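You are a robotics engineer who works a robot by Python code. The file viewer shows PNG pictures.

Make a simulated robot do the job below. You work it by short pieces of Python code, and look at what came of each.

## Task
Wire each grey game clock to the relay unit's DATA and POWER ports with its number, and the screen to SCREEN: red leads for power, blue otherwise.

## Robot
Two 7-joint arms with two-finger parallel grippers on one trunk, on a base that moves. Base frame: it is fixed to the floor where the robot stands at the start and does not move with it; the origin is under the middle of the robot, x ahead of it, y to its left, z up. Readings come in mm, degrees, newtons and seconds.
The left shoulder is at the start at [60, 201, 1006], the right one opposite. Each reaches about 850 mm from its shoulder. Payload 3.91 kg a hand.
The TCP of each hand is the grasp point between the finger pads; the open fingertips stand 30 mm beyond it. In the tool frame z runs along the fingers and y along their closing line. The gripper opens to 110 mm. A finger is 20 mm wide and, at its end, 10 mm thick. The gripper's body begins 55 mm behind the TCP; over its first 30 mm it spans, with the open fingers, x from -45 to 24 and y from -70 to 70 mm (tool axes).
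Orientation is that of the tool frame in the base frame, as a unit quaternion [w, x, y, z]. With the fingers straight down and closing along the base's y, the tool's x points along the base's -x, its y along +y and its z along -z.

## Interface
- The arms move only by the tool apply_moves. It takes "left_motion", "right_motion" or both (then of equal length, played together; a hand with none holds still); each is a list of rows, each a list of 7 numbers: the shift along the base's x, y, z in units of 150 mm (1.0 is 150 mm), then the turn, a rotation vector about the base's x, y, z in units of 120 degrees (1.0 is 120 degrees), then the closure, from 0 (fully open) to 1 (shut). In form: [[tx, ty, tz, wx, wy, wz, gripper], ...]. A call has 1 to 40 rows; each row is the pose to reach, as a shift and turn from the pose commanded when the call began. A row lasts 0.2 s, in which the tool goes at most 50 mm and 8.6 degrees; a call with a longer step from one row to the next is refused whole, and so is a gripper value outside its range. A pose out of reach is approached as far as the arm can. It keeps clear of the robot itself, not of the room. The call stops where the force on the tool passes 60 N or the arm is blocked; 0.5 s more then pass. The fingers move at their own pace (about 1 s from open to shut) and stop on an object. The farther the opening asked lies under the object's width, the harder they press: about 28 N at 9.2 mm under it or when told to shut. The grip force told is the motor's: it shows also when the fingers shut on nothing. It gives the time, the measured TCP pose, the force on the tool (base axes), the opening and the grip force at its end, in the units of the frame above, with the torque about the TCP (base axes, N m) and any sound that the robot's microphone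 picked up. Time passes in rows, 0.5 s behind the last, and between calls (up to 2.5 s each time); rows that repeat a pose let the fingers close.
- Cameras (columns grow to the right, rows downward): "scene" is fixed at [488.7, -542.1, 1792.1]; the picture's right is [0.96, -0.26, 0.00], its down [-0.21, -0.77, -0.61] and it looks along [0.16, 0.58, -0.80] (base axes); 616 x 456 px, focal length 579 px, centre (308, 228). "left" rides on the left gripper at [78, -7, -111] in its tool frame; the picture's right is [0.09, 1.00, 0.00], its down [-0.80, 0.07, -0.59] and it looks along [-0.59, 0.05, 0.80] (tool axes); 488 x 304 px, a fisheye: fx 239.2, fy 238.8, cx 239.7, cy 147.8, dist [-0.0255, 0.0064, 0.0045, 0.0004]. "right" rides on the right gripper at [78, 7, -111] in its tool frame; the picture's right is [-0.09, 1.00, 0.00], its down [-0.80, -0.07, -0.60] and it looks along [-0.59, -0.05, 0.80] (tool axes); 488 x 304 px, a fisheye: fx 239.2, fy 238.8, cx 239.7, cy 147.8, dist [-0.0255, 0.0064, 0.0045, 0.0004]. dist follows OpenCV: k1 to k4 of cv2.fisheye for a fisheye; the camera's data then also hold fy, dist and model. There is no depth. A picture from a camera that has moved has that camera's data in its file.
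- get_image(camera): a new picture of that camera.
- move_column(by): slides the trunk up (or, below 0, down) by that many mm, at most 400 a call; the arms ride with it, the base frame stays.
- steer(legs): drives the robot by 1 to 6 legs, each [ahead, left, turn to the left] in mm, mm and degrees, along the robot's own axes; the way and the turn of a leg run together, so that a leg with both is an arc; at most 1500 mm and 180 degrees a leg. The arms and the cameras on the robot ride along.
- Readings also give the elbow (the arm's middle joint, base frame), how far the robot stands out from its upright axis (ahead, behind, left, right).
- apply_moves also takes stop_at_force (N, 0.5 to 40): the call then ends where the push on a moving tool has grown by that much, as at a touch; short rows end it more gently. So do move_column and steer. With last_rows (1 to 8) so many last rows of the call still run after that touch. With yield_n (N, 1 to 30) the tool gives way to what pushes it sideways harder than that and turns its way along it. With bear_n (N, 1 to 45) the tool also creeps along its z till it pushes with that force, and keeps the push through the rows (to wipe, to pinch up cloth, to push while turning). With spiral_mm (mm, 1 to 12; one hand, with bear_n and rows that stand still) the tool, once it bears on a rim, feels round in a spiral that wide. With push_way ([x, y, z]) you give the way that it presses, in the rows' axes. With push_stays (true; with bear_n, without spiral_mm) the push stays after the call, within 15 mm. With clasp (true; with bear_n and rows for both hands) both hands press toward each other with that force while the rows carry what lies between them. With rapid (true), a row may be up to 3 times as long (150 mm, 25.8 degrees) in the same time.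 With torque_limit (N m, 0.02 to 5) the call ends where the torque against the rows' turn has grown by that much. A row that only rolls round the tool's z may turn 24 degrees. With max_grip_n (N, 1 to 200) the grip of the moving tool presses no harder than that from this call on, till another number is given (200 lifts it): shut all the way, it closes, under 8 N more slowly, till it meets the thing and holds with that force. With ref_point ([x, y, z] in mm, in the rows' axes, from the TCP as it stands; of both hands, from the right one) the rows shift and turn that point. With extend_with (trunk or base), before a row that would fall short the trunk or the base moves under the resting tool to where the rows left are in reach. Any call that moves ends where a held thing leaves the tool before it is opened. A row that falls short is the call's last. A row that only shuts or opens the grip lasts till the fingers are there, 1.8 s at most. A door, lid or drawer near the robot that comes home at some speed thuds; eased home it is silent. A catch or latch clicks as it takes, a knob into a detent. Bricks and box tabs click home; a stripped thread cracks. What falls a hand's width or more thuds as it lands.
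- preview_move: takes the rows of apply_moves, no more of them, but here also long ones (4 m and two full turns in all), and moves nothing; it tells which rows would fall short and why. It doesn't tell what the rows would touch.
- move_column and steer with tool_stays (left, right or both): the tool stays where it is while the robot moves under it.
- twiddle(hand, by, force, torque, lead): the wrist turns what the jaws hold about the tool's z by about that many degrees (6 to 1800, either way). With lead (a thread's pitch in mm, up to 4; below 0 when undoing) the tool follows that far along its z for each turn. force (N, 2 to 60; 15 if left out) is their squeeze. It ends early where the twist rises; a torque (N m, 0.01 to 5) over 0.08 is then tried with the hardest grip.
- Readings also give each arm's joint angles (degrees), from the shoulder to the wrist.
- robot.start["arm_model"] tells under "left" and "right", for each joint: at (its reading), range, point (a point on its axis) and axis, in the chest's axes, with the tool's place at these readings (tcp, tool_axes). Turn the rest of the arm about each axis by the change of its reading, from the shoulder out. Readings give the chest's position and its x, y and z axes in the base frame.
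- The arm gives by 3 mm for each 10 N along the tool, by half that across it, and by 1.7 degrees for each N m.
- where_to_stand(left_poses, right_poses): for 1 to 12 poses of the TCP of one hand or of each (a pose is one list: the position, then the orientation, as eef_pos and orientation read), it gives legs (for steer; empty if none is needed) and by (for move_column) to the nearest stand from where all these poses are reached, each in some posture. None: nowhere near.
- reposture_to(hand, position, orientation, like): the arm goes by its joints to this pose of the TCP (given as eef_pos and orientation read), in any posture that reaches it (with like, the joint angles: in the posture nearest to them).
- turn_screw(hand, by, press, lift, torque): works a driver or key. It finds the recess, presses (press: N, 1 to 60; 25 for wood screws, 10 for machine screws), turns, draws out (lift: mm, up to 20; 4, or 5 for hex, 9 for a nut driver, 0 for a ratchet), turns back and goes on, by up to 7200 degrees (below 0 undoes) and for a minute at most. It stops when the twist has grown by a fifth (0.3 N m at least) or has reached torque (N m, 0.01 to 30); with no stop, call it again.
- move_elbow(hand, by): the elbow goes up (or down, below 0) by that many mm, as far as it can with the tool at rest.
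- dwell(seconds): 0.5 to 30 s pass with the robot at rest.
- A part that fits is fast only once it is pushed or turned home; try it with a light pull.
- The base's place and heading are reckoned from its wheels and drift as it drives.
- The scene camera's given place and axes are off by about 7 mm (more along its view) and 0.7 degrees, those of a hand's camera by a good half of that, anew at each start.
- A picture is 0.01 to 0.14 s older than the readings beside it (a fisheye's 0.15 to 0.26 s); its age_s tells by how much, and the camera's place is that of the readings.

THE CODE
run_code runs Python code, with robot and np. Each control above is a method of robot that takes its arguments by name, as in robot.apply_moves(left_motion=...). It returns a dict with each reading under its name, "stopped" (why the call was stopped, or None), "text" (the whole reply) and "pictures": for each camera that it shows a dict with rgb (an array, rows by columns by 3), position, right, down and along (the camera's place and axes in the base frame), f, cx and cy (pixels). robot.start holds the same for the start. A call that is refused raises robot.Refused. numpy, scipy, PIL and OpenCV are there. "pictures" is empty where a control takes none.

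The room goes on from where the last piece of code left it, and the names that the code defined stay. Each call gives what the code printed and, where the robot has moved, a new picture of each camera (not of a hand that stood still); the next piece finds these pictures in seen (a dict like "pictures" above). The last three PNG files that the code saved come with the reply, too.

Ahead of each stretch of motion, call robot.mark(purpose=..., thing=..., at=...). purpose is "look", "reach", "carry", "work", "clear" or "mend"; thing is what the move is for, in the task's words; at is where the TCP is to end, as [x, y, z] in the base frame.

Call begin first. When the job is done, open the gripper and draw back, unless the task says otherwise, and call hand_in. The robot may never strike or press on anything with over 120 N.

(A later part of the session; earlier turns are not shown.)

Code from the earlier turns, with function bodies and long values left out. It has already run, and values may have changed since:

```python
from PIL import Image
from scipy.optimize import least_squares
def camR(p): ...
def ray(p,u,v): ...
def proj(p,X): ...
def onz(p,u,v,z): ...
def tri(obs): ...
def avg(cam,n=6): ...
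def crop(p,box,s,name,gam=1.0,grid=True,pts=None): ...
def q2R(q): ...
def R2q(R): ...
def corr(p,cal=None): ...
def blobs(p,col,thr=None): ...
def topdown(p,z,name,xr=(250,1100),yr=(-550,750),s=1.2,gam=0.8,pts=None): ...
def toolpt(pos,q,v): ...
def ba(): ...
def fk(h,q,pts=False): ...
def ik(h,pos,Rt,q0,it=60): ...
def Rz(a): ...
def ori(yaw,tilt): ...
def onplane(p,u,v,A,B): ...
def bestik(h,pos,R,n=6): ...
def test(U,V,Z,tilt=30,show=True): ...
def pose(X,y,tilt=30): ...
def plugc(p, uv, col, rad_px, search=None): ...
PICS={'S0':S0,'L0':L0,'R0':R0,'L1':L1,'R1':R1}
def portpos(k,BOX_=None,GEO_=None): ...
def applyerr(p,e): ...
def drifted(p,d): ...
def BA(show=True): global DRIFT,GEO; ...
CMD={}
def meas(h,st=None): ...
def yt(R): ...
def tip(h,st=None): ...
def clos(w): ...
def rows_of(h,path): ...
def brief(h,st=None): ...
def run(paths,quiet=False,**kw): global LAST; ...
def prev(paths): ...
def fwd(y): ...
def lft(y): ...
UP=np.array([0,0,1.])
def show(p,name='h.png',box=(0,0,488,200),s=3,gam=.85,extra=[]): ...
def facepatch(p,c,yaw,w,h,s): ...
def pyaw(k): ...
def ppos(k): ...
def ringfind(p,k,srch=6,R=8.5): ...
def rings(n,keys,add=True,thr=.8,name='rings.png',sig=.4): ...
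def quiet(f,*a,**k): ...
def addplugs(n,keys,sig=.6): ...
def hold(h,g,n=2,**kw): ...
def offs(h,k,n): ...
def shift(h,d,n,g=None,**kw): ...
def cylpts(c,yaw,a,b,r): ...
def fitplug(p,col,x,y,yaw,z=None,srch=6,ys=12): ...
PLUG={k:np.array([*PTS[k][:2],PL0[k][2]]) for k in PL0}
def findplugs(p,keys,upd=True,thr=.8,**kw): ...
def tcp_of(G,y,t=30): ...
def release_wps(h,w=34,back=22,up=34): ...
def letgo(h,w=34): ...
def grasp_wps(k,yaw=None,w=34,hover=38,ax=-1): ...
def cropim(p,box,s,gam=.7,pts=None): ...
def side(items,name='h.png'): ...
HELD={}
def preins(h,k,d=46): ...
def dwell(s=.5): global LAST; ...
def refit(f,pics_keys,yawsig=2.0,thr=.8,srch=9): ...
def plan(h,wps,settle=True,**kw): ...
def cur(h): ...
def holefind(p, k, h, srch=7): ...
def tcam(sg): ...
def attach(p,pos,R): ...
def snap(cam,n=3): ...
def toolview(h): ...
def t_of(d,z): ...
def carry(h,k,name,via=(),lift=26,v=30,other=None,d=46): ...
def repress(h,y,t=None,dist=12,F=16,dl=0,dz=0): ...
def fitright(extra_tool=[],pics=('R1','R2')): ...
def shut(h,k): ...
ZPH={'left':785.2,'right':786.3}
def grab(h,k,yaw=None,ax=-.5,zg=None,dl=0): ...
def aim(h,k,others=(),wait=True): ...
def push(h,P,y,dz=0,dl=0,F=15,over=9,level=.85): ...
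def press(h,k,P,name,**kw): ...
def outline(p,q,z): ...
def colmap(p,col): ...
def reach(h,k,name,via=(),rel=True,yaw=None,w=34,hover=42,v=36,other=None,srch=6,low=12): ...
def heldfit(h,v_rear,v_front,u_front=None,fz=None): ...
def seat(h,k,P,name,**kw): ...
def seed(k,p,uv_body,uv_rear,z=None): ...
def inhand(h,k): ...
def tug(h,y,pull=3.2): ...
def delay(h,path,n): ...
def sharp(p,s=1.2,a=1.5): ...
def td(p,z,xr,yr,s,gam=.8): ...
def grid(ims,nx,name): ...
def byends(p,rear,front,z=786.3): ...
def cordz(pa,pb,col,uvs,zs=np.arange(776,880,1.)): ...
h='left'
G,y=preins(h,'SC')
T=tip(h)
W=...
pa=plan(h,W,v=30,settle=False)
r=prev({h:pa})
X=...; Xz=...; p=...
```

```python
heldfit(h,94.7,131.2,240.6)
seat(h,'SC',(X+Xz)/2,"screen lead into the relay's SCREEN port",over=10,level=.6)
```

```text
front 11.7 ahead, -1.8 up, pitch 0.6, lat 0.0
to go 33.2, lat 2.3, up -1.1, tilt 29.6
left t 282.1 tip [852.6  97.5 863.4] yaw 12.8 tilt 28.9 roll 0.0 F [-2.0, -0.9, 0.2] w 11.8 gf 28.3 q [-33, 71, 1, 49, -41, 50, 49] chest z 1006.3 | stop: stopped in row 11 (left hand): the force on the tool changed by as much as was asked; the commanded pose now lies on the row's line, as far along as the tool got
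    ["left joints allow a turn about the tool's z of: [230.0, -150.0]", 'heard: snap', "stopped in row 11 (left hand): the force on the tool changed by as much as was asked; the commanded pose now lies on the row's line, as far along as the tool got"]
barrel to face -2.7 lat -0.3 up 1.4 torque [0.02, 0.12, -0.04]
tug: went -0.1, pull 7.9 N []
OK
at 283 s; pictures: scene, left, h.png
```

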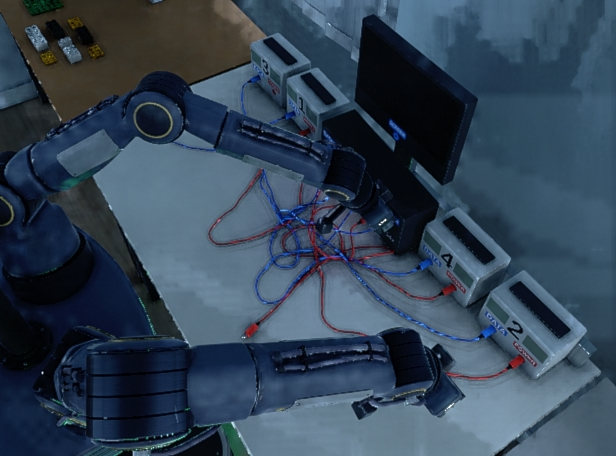

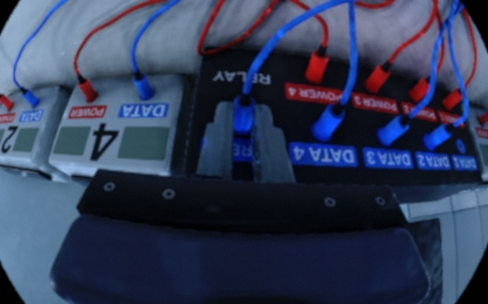

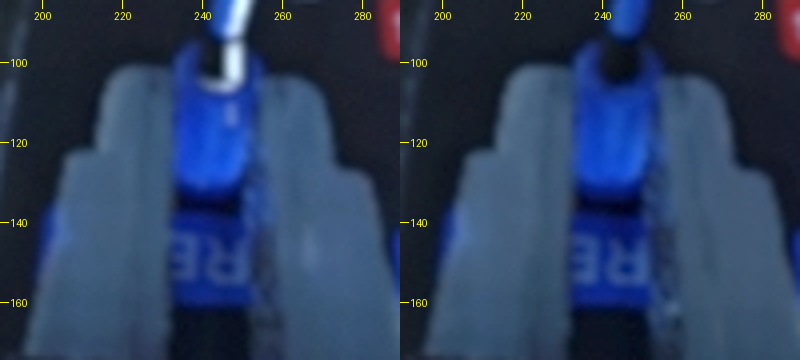

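```python
ps=snap('scene',8); PICS['S1']=ps; pr=snap('right',6); PICS['R3']=pr; PICS['Lsc']=snap('left',4)
crop(ps,(345,95,445,185),9,'sc.png',gam=.6)
S=corr(ps); zs=[900,920,940,960,980]
Ps=np.array([onz(S,395.5,135.7,z) for z in zs]); print(Ps.round(0))
tiles=[]
for n,p_ in PICS.items():
    if p_['cam']=='scene': continue
    uv=proj(corr(p_),Ps); 
    print(n,uv[2].round(0), p_['position'].round(0))
```

```text
[[947. 291. 900.]
 [937. 272. 920.]
 [926. 253. 940.]
 [916. 235. 960.]
 [906. 216. 980.]]
L0 [210. 271.] [ 308.  284. 1208.]
R0 [370. 262.] [ 288.  -80. 1192.]
L1 [106. 232.] [ 390.  393. 1208.]
R1 [293. 254.] [ 473.   36. 1192.]
L2 [166. 186.] [ 523.  252. 1030.]
L3 [143. 261.] [602. 273. 909.]
L4 [136. 291.] [619. 279. 869.]
L5 [136. 291.] [619. 279. 869.]
L6 [ 53. 250.] [613. 406. 895.]
L7 [ 50. 252.] [626. 407. 893.]
L8 [ 32. 255.] [661. 414. 906.]
L10 [135. 274.] [628. 291. 892.]
La [177. 289.] [632. 235. 879.]
Lg [177. 298.] [634. 241. 869.]
tmp [339. 238.] [685.  50. 950.]
L11 [135. 274.] [628. 291. 892.]
R2 [321. 206.] [571. -15. 996.]
Lx [-458.  113.] [669. 354. 891.]
R3 [447. 178.] [ 664. -296. 1014.]
Lsc [351. 237.] [719.  60. 948.]
at 283 s; pictures: sc.png
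```

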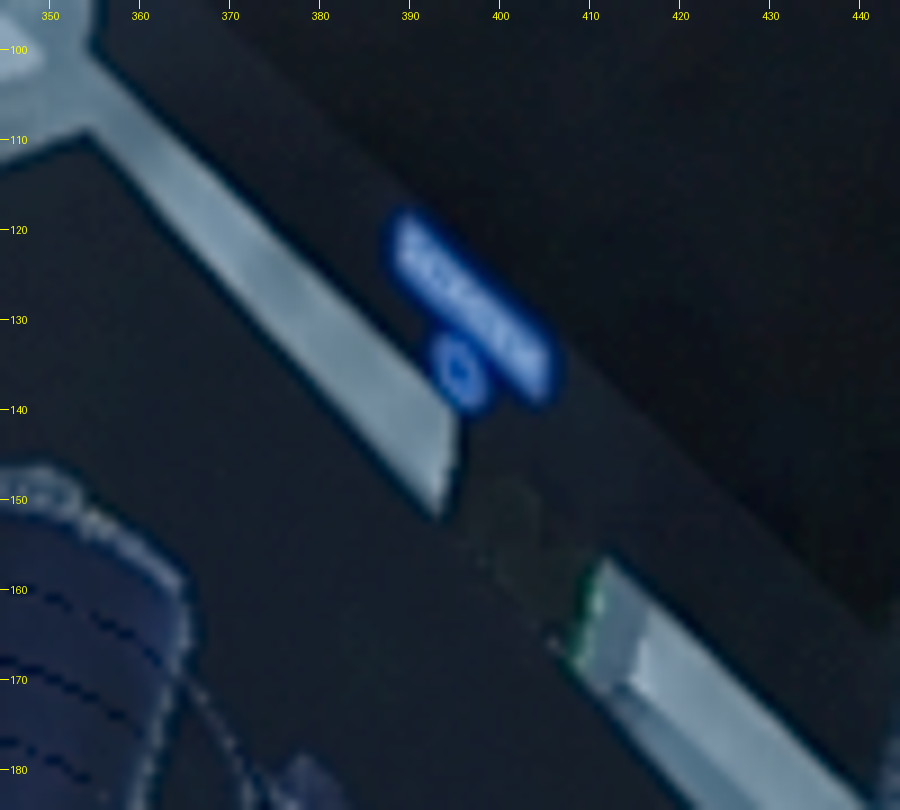

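```python
its=[]
for n in ['R3','L8','L6']:
    p_=PICS[n]; uv=proj(corr(p_),Ps); c=uv[2]; x0=int(np.clip(c[0]-40,0,488-80)); y0=int(np.clip(c[1]-45,0,304-90))
    its.append((p_,(x0,y0,x0+80,y0+90),6,uv))
side(its)
Image.fromarray(((pr['rgb']/255.)**.7*255).astype(np.uint8)).resize((1464,912),Image.LANCZOS).save('r.png')
```

```text
at 283 s; pictures: h.png, r.png
```

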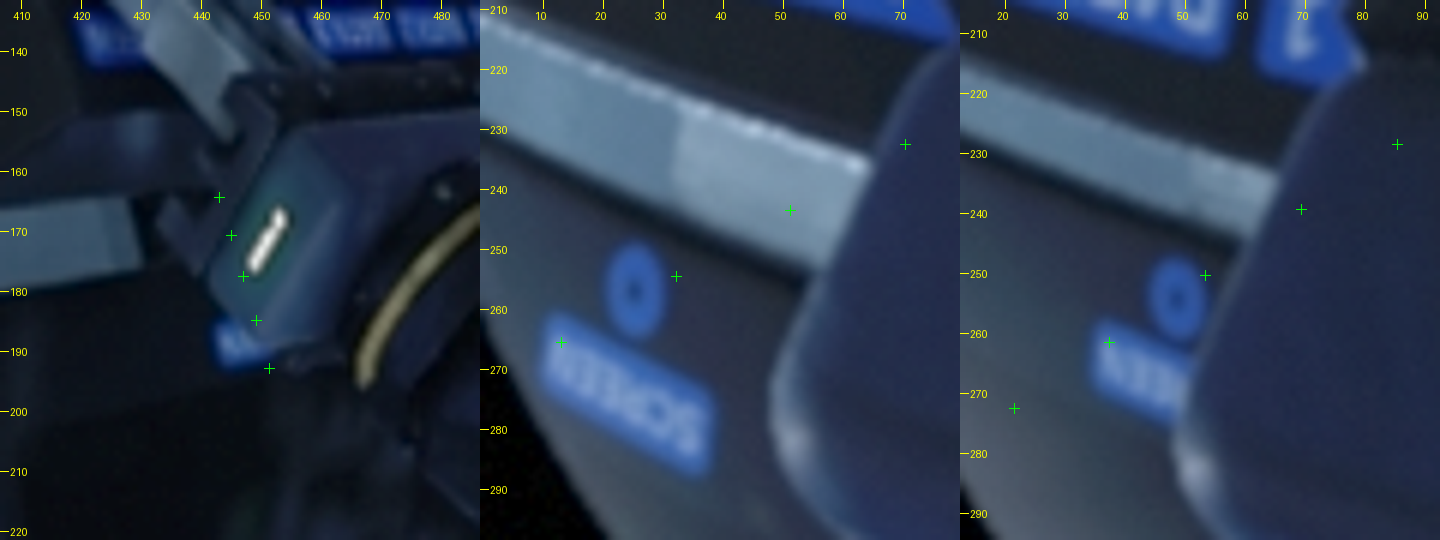

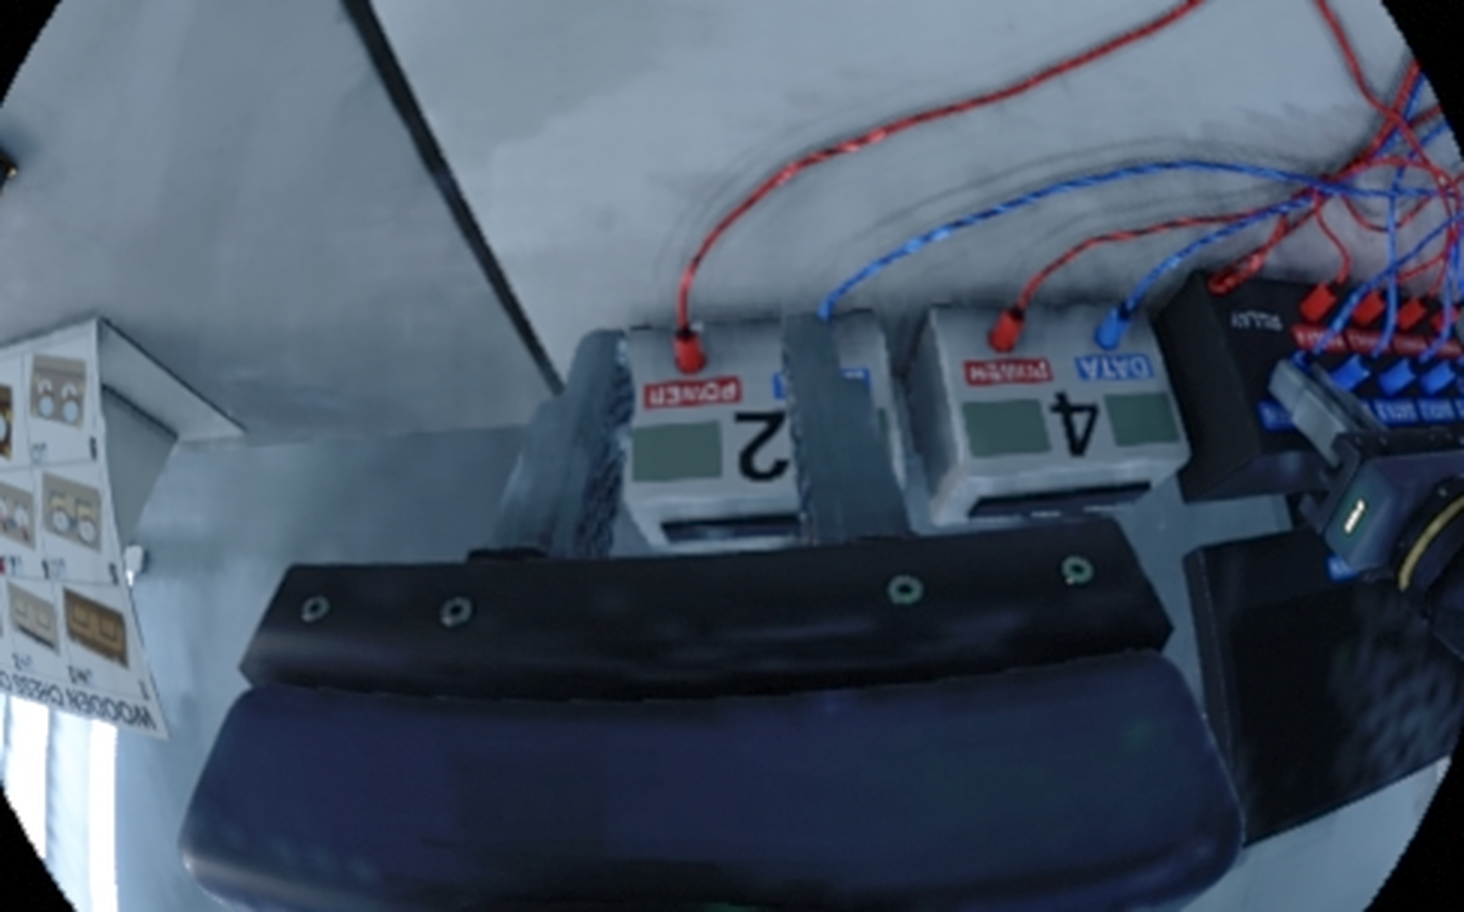

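```python
obs=[(corr(PICS['L8']),(25.3,257.0),.5),(corr(PICS['L6']),(48.6,254.2),.5),(S,(395.4,135.8),.5)]
s=least_squares(lambda X:np.concatenate([(proj(c,X)-uv)/sg for c,uv,sg in obs]),[922,246,947.]); print(s.x.round(1),s.fun.round(1))
Xs=s.x
Image.fromarray(((ps['rgb'][0:200,340:490]/255.)**.55*255).astype(np.uint8)).resize((900,1200),Image.BICUBIC).save('sc.png')
crop(ps,(340,5,490,200),6,'sc.png',gam=.55)
for z in (925,930,935):
    a_,b_=onz(S,356,102,z),onz(S,440,181.5,z); d=a_-b_; yy=np.degrees(np.arctan2(d[1],d[0]))-90; print(z,a_.round(0),b_.round(0),yy,'port off face',((Xs-a_)@fwd(yy)).round(1))
```

```text
[922.6 247.2 945.9] [ 1.   1.3 -1.1 -1.2 -0.3  0.4]
925 [887. 392. 925.] [973. 121. 925.] 17.621568922440247 port off face -9.9
930 [885. 386. 930.] [970. 118. 930.] 17.62156892244026 port off face -6.1
935 [883. 381. 935.] [967. 114. 935.] 17.621568922440233 port off face -2.3
at 283 s; pictures: sc.png
```

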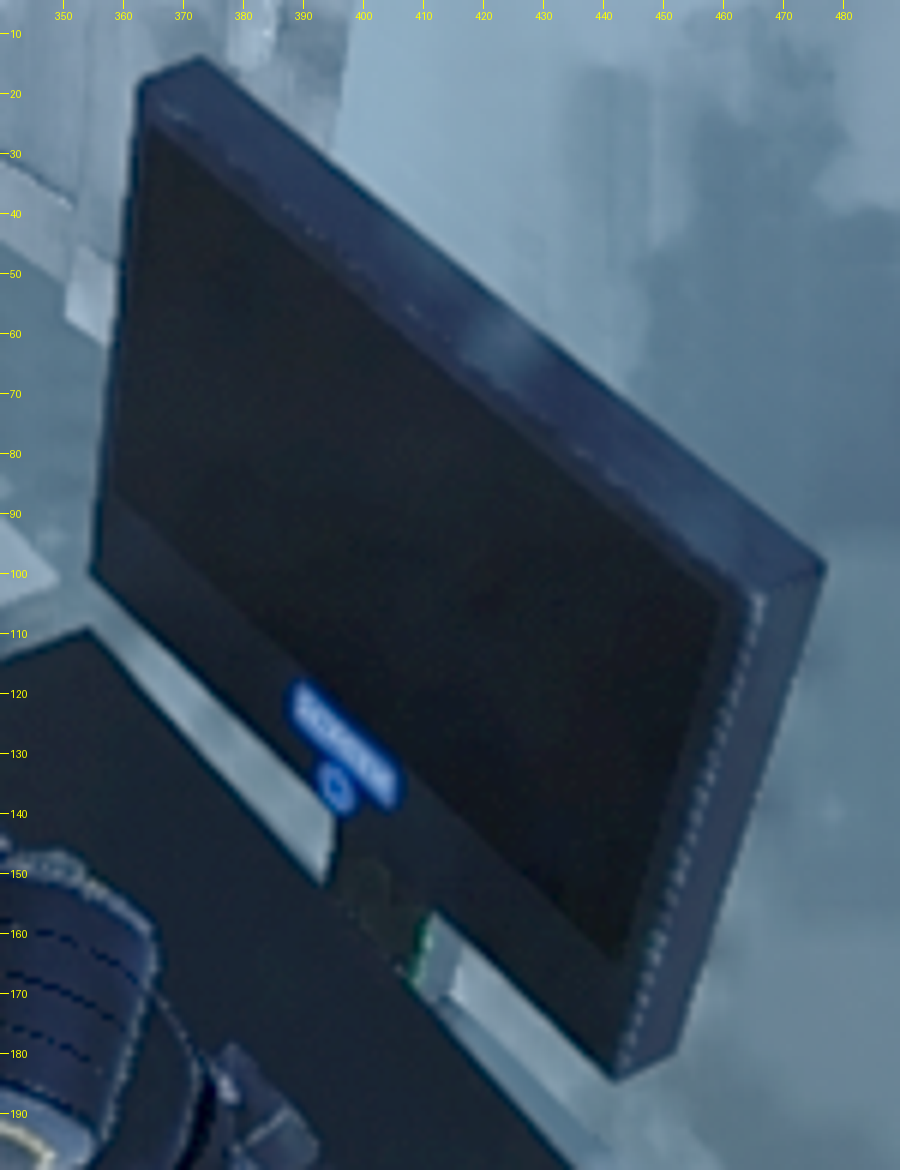

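```python
SCR=np.array([922.6,247.2,945.9,17.0])
def scrfit(q):
    y,tl,w1,w2,hb,ht=q; up=UP*np.cos(np.radians(tl))+fwd(y)*np.sin(np.radians(tl))
    P=[Xs+lft(y)*w1-up*hb,Xs-lft(y)*w2-up*hb,Xs+lft(y)*w1+up*ht,Xs-lft(y)*w2+up*ht]
    return (proj(S,np.array(P))-[[354.6,100],[441.7,184.3],[362.4,17.8],[466.3,103]]).ravel()
s=least_squares(scrfit,[17,0,150,150,10,200]); print(s.x.round(1),s.fun.round(1))
T=tip('left'); y=13.
side([(ps,(340,150,420,250),7,proj(S,[T,T+UP*100,T+UP*150,T+UP*200])),(pr,(415,115,488,215),7,proj(corr(pr),[T,T+UP*100,T+UP*150,T+UP*200]))])
```

```text
[ 1.730e+01 -1.000e-01  1.441e+02  1.494e+02  8.400e+00  1.981e+02] [-0.2  0.2  0.2 -0.2  0.2 -0.3 -0.2  0.2]
at 283 s; pictures: h.png
```

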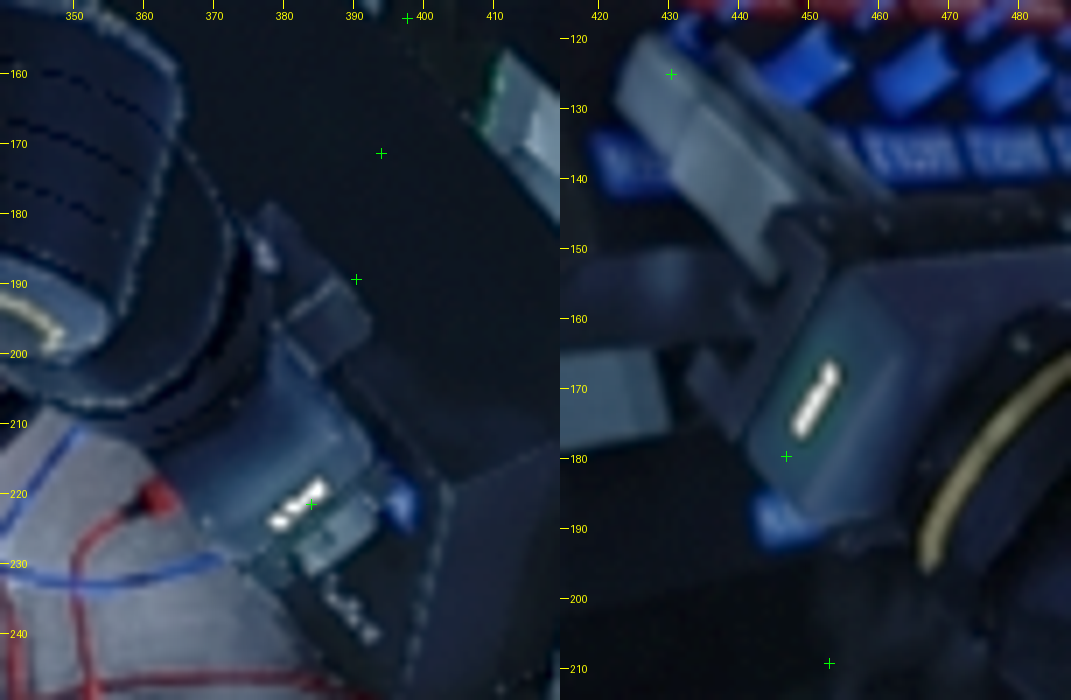

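```python
SCR=np.array([922.6,247.2,945.9,17.3])
letgo(h); PLUG['A2']=np.array([663.,449.,92.])
W=release_wps(h,back=28,up=42)+[(np.array([735,230,915.]),48,30,None),(np.array([675,350,865.]),85,30,clos(28)),(np.array([665,385,828.]),92,30,None)]
robot.mark(purpose='reach',thing='blue lead for the screen (second plug)',at=tcp_of(np.array([663,449,785.]),92))
pa=plan(h,W,v=36,settle=False); r=prev({h:pa}); run({h:pa}); dwell()
p=snap(h); findplugs(p,['A2'],thr=.6,z=ZPH[h],srch=12); side([(p,(175,45,315,175),7,outline(p,PLUG['A2'],ZPH[h]))])
topdown(corr(p),785,'tl.png',xr=(590,770),yr=(310,540),s=5)
ps=snap('scene',8); crop(ps,(205,105,415,325),5,'sc.png',gam=.7)
```

```text
every row is in reach
left t 287.8 tip [662.6 384.6 826.7] yaw 92.0 tilt 29.8 roll -0.1 F [1.3, -0.1, 0.2] w 28.5 gf 0.0 q [-31, 56, -28, 83, -33, 54, 110] chest z 1004.9 | stop: None
    ["left joints allow a turn about the tool's z of: [300.0, -120.0]"]
A2 [661.9 442.8  84.3] score 0.66 change [-1.1 -6.2 -7.7]
at 288 s; pictures: scene, left, h.png, tl.png, sc.png
```

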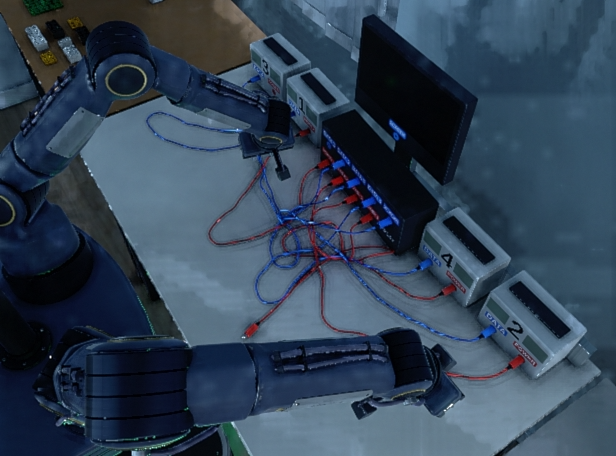

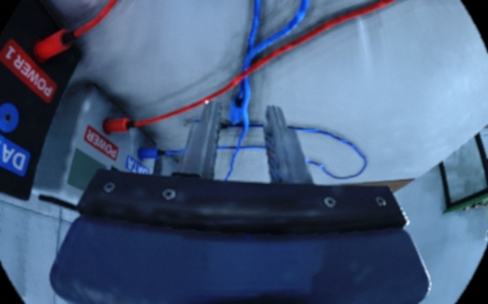

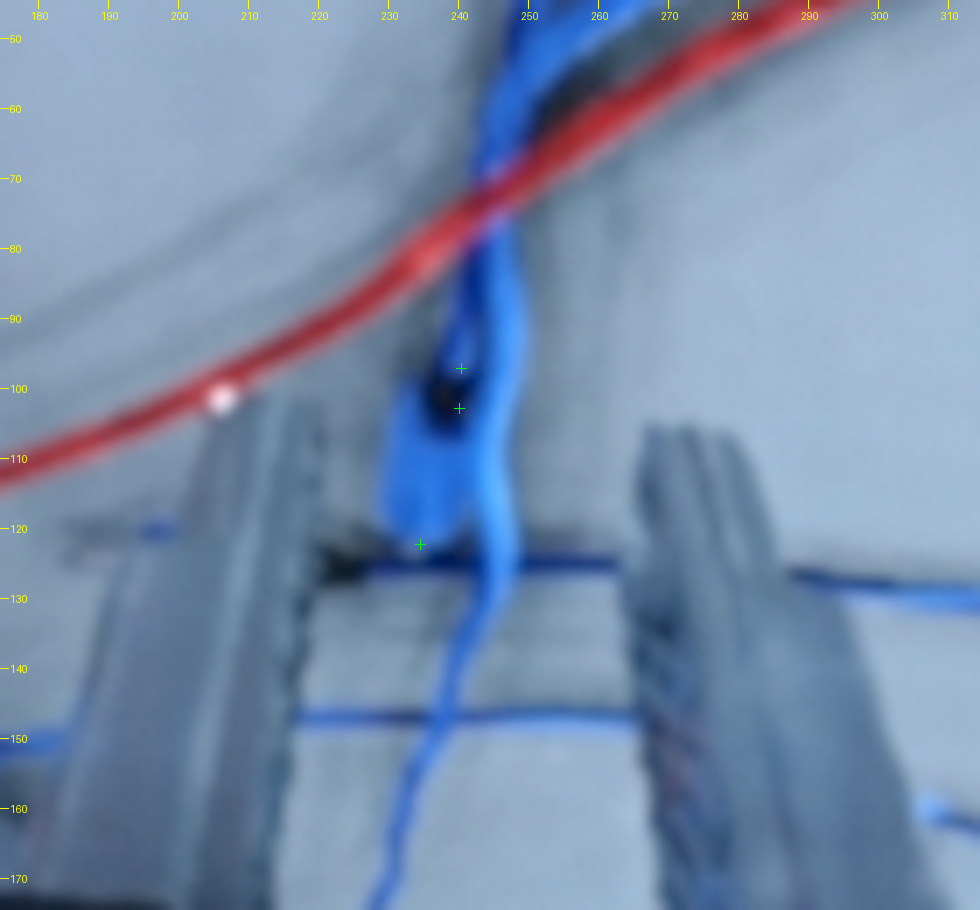

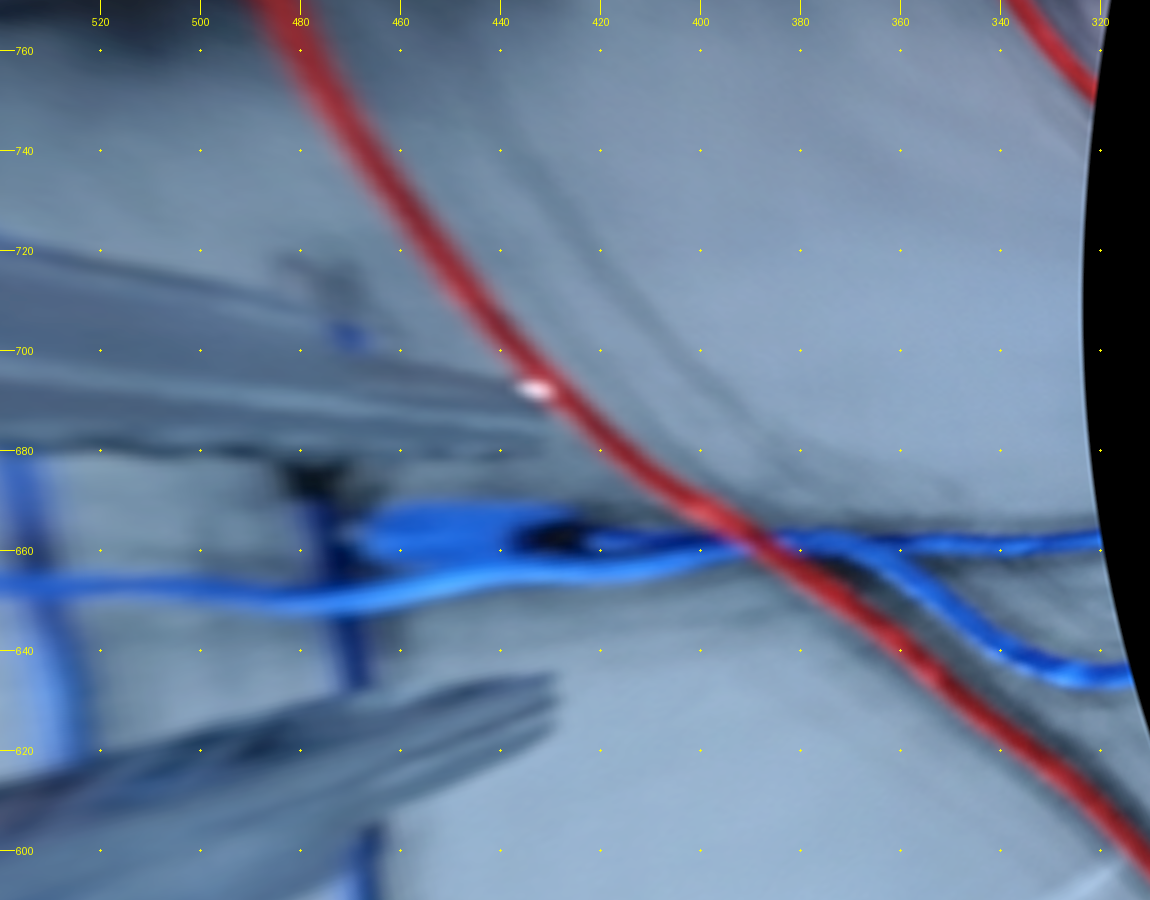

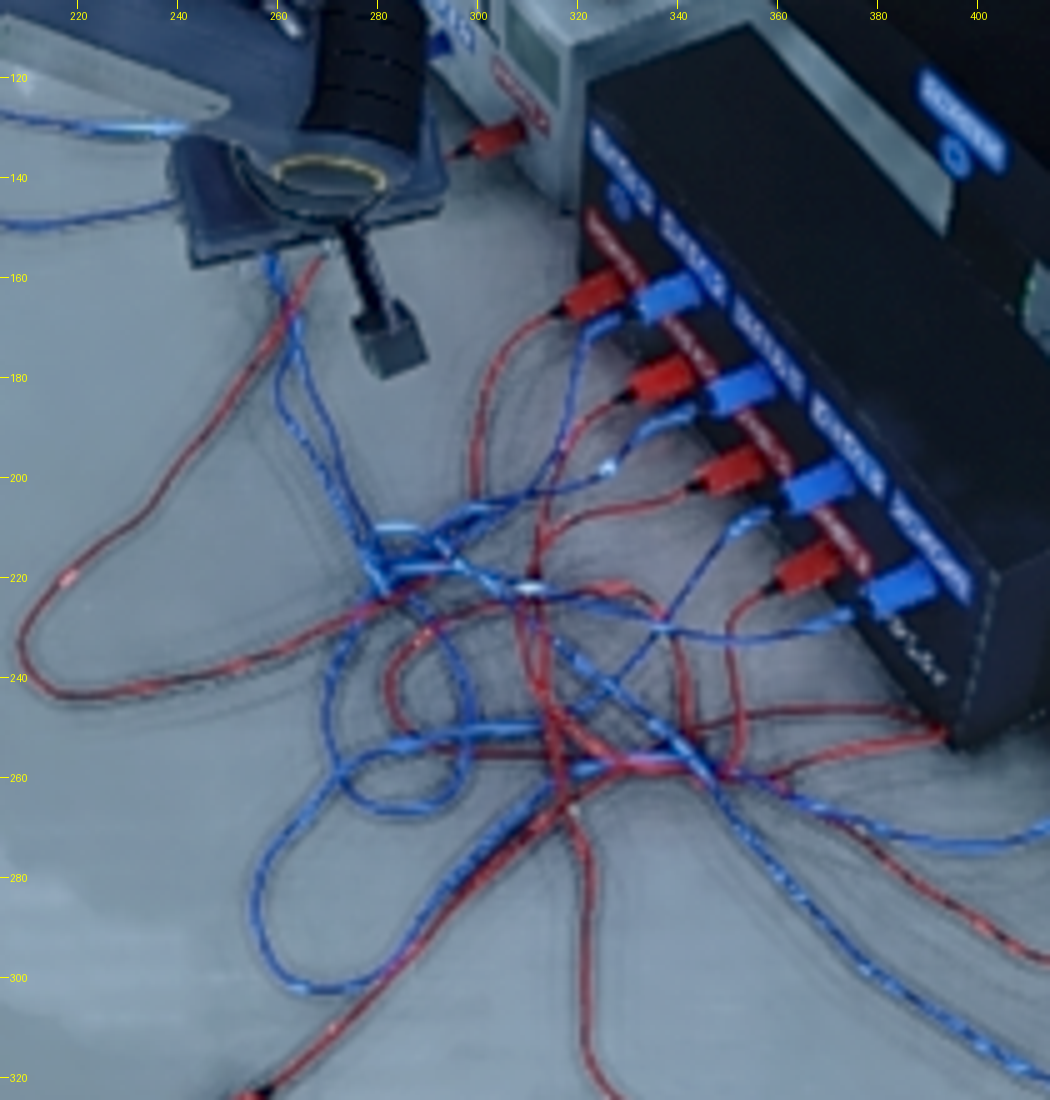

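```python
robot.mark(purpose='mend',thing='screen lead: sweep its plug away from the neighbouring cord',at=tcp_of(np.array([700,335,783.5]),92,18))
W=[(np.array([663,335,806.]),92,20,clos(17)),(np.array([663,325,783.4]),92,18,None),(np.array([682,328,783.2]),92,18,None),(np.array([703,338,783.2]),92,18,None)]
CMD.pop(h,None)
pa=plan(h,W[:2],v=18,w=5,settle=False); r=prev({h:pa}); run({h:pa}); dwell()
p=snap(h); side([(p,(175,45,315,175),7)])
```

```text
every row is in reach
left t 289.7 tip [661.9 325.  783. ] yaw 92.2 tilt 18.0 roll 0.2 F [0.3, 1.1, 0.1] w 17.6 gf 0.1 q [-27, 57, -20, 83, -27, 50, 109] chest z 1005.0 | stop: None
    ["left joints allow a turn about the tool's z of: [300.0, -120.0]"]
at 290 s; pictures: scene, left, h.png
```

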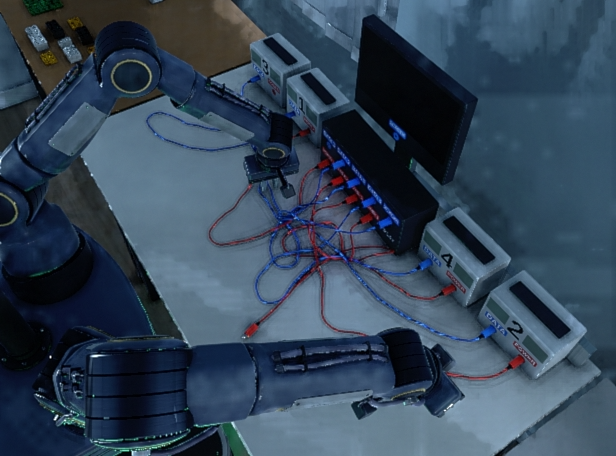

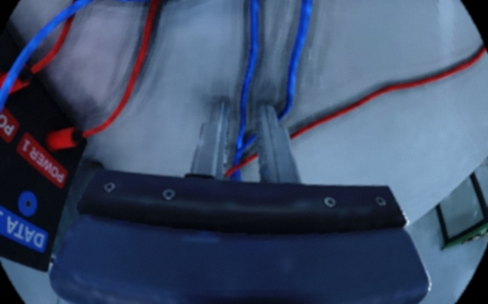

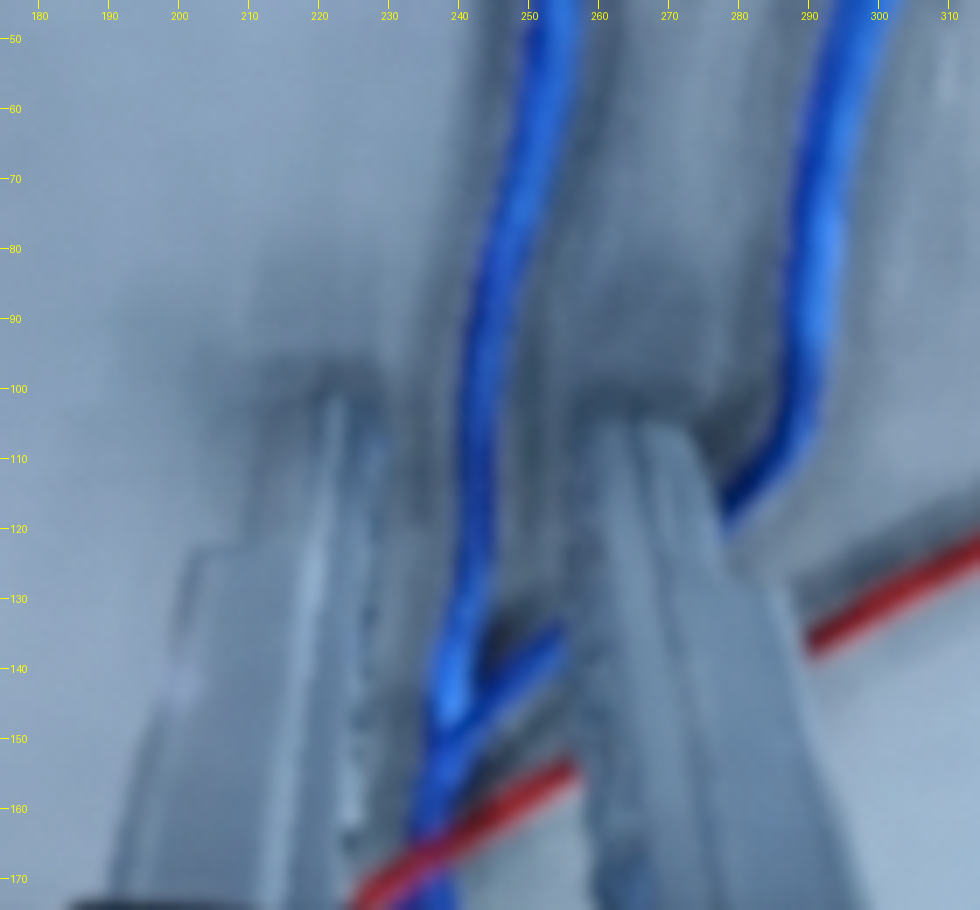

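```python
pa=plan(h,W[2:],v=12,w=5,settle=False); run({h:pa}); dwell()
p=snap(h); side([(p,(185,85,345,185),7)])
ps=snap('scene',8); crop(ps,(225,115,325,225),8,'sc.png',gam=.7)
```

```text
left t 291.6 tip [701.9 337.6 782.9] yaw 91.6 tilt 17.8 roll 0.0 F [-0.1, -1.2, 2.2] w 17.7 gf 0.2 q [-24, 62, -19, 72, -26, 55, 105] chest z 1005.0 | stop: None
    ["left joints allow a turn about the tool's z of: [290.0, -110.0]"]
at 292 s; pictures: scene, left, h.png, sc.png
```

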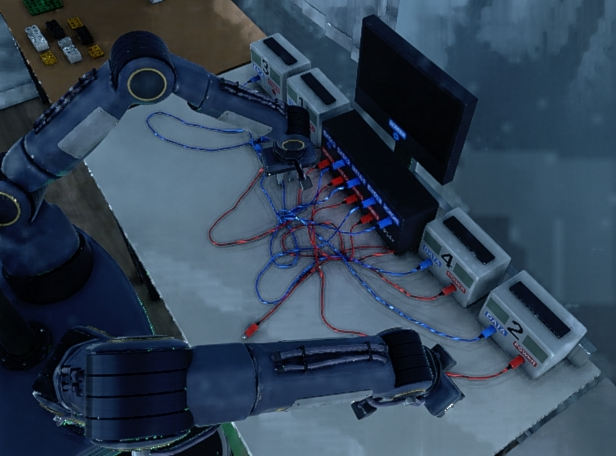

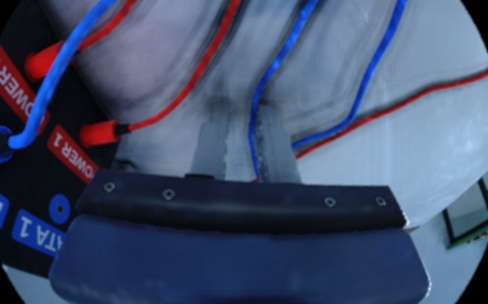

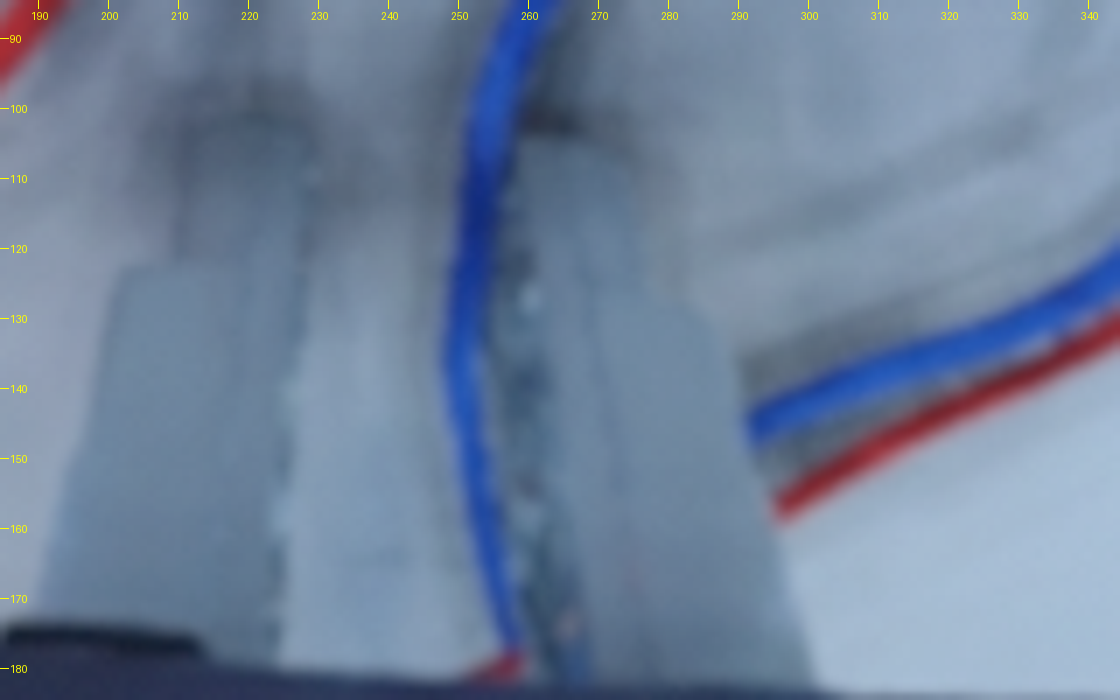

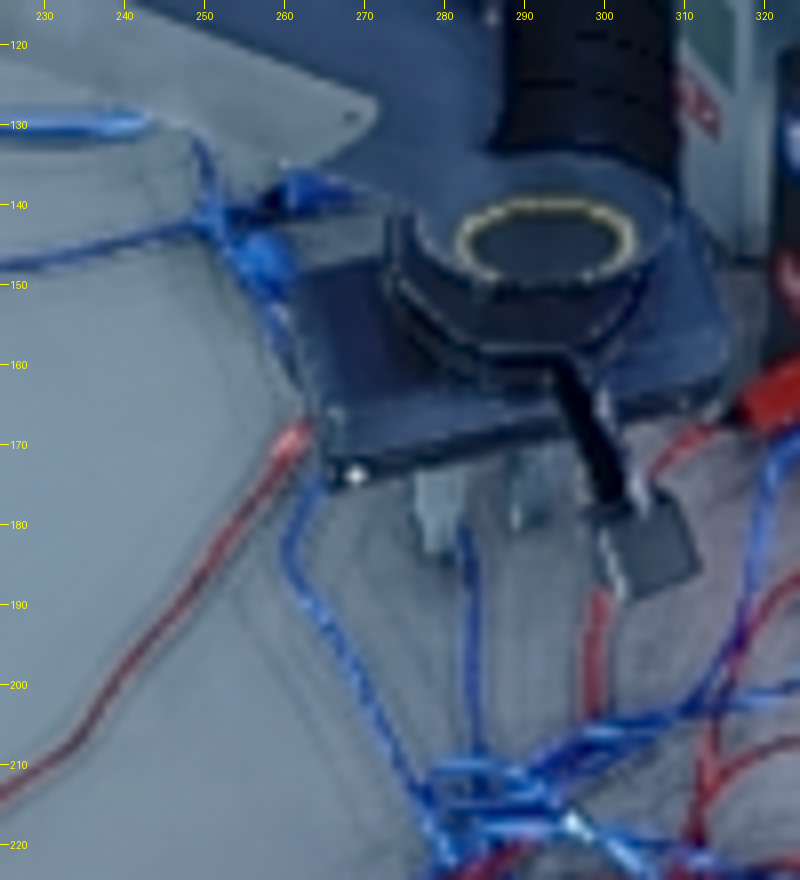

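```python
robot.mark(purpose='reach',thing='blue lead for the screen (second plug)',at=tcp_of(np.array([690,432,785.]),105))
W=[(np.array([706,370,783.8]),95,21,None),(np.array([706,402,785.2]),102,27,clos(21))]
pa=plan(h,W,v=14,w=5,settle=False); run({h:pa}); dwell()
p=snap(h); side([(p,(185,75,345,185),7)])
topdown(corr(p),785,'tl.png',xr=(620,770),yr=(350,520),s=6)
```

```text
left t 294.1 tip [706.1 399.2 784.2] yaw 101.9 tilt 26.7 roll 0.2 F [0.4, 0.0, 0.3] w 20.4 gf 0.1 q [-22, 67, -25, 64, -26, 62, 110] chest z 1005.6 | stop: None
    ["left joints allow a turn about the tool's z of: [300.0, -100.0]"]
at 295 s; pictures: scene, left, h.png, tl.png
```

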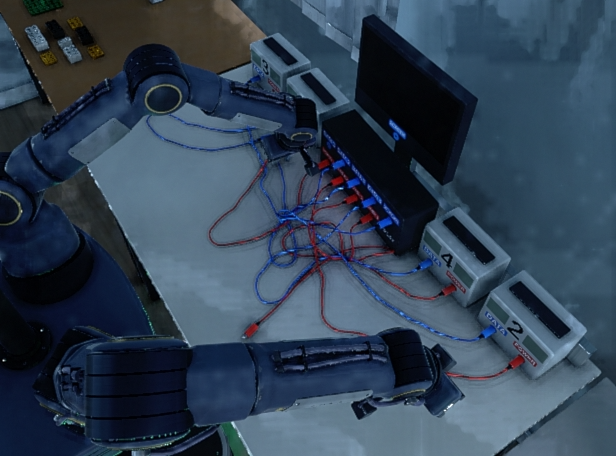

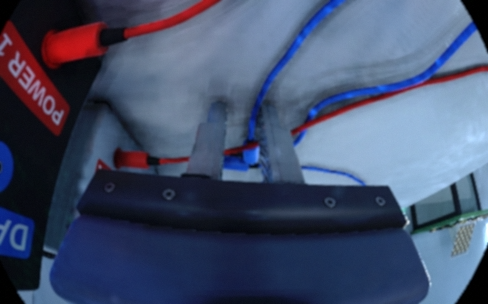

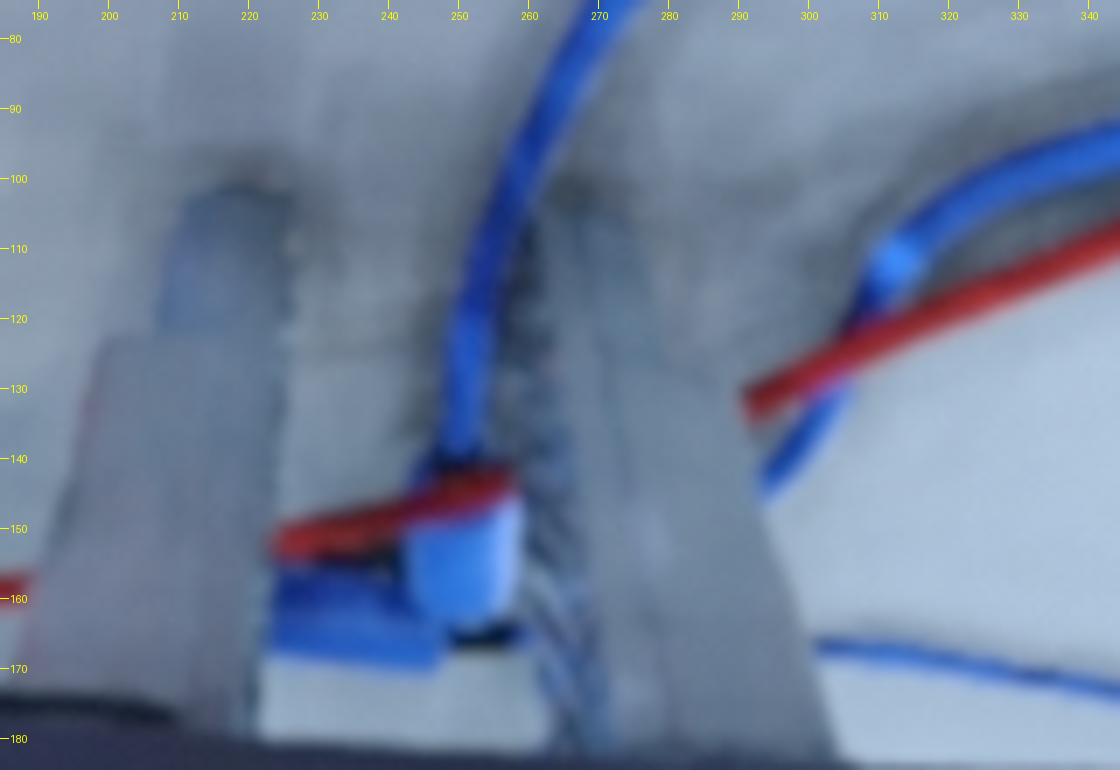

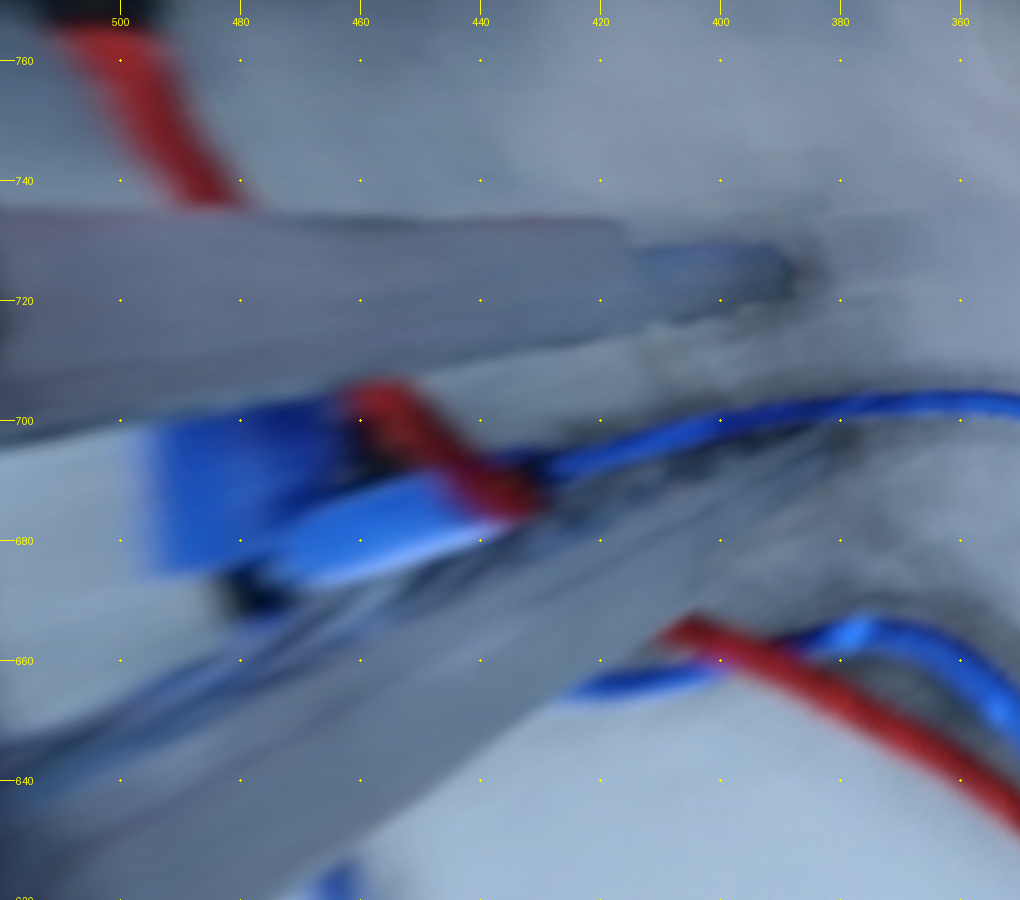

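```python
PLUG['A2']=np.array([685.,445.,110.]); findplugs(p,['A2'],thr=.5,z=ZPH[h],srch=6)
print(byends(p,(250.5,146),(250,163.5),z=785.2))
x,y_,a=PLUG['A2']; G=np.array([x,y_,785.])
CMD.pop(h,None)
W=[(G-fwd(a)*26+UP*.8-lft(a)*1.5,a-1,30,clos(25)),(G-fwd(a)*8+UP*.5-lft(a)*1,a,30,None)]
pa=plan(h,W,v=12,w=5,settle=False); run({h:pa}); dwell()
p=snap(h); findplugs(p,['A2'],thr=.6,z=ZPH[h]); side([(p,(185,65,305,165),8,outline(p,PLUG['A2'],ZPH[h]))])
```

```text
A2 [684.3 452.2 106.3] score 0.39 change [-0.7  7.2 -3.7] REJ
len 22.5
[684.49783129 449.18938757 107.50996063]
left t 296.0 tip [689.9 437.5 785.3] yaw 109.9 tilt 29.9 roll -0.1 F [1.8, -3.5, 4.5] w 24.5 gf 0.0 q [-20, 68, -28, 62, -26, 64, 114] chest z 1005.6 | stop: None
    ["left joints allow a turn about the tool's z of: [300.0, -90.0]"]
A2 [684.  446.9 105.3] score 0.71 change [-1.   1.9 -4.7]
at 296 s; pictures: scene, left, h.png
```

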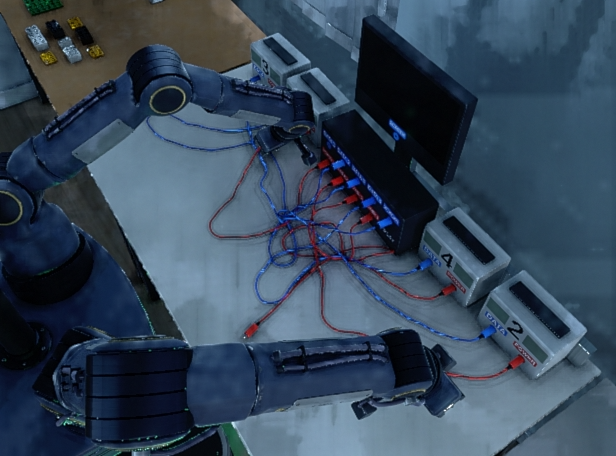

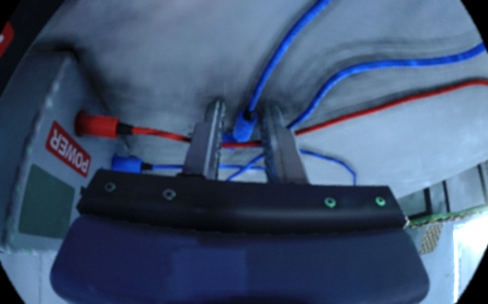

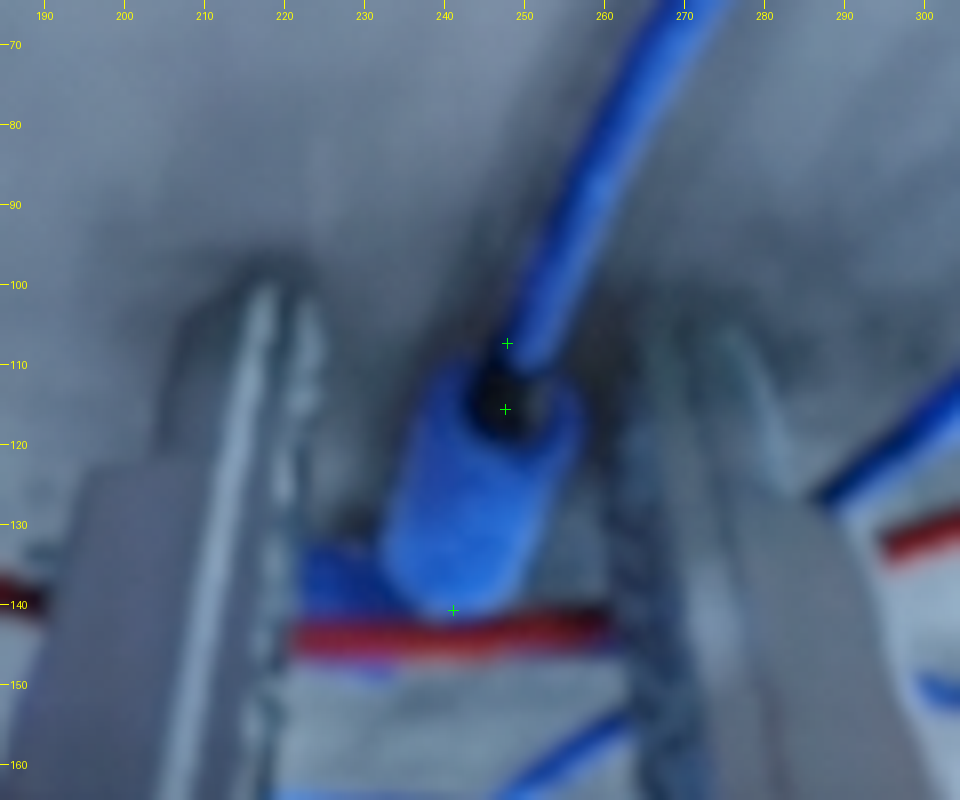

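```python
PLUG['A2']=np.array([684.,447.5,104.]); CMD.pop(h,None)
p=grab(h,'A2',ax=-.5,zg=786.2); side([(p,(185,65,295,165),7)])
```

```text
left t 298.2 tip [682.3 448.1 784.6] yaw 104.2 tilt 30.3 roll 0.1 F [0.8, 0.6, 1.0] w 11.3 gf 28.0 q [-20, 65, -29, 67, -28, 59, 111] chest z 1005.6 | stop: None
    ["left joints allow a turn about the tool's z of: [300.0, -100.0]"]
held A2 ax -3.3 lat 0.3 dz 0.0 dyaw 1.1 score 0.79
at 298 s; pictures: scene, left, h.png
```

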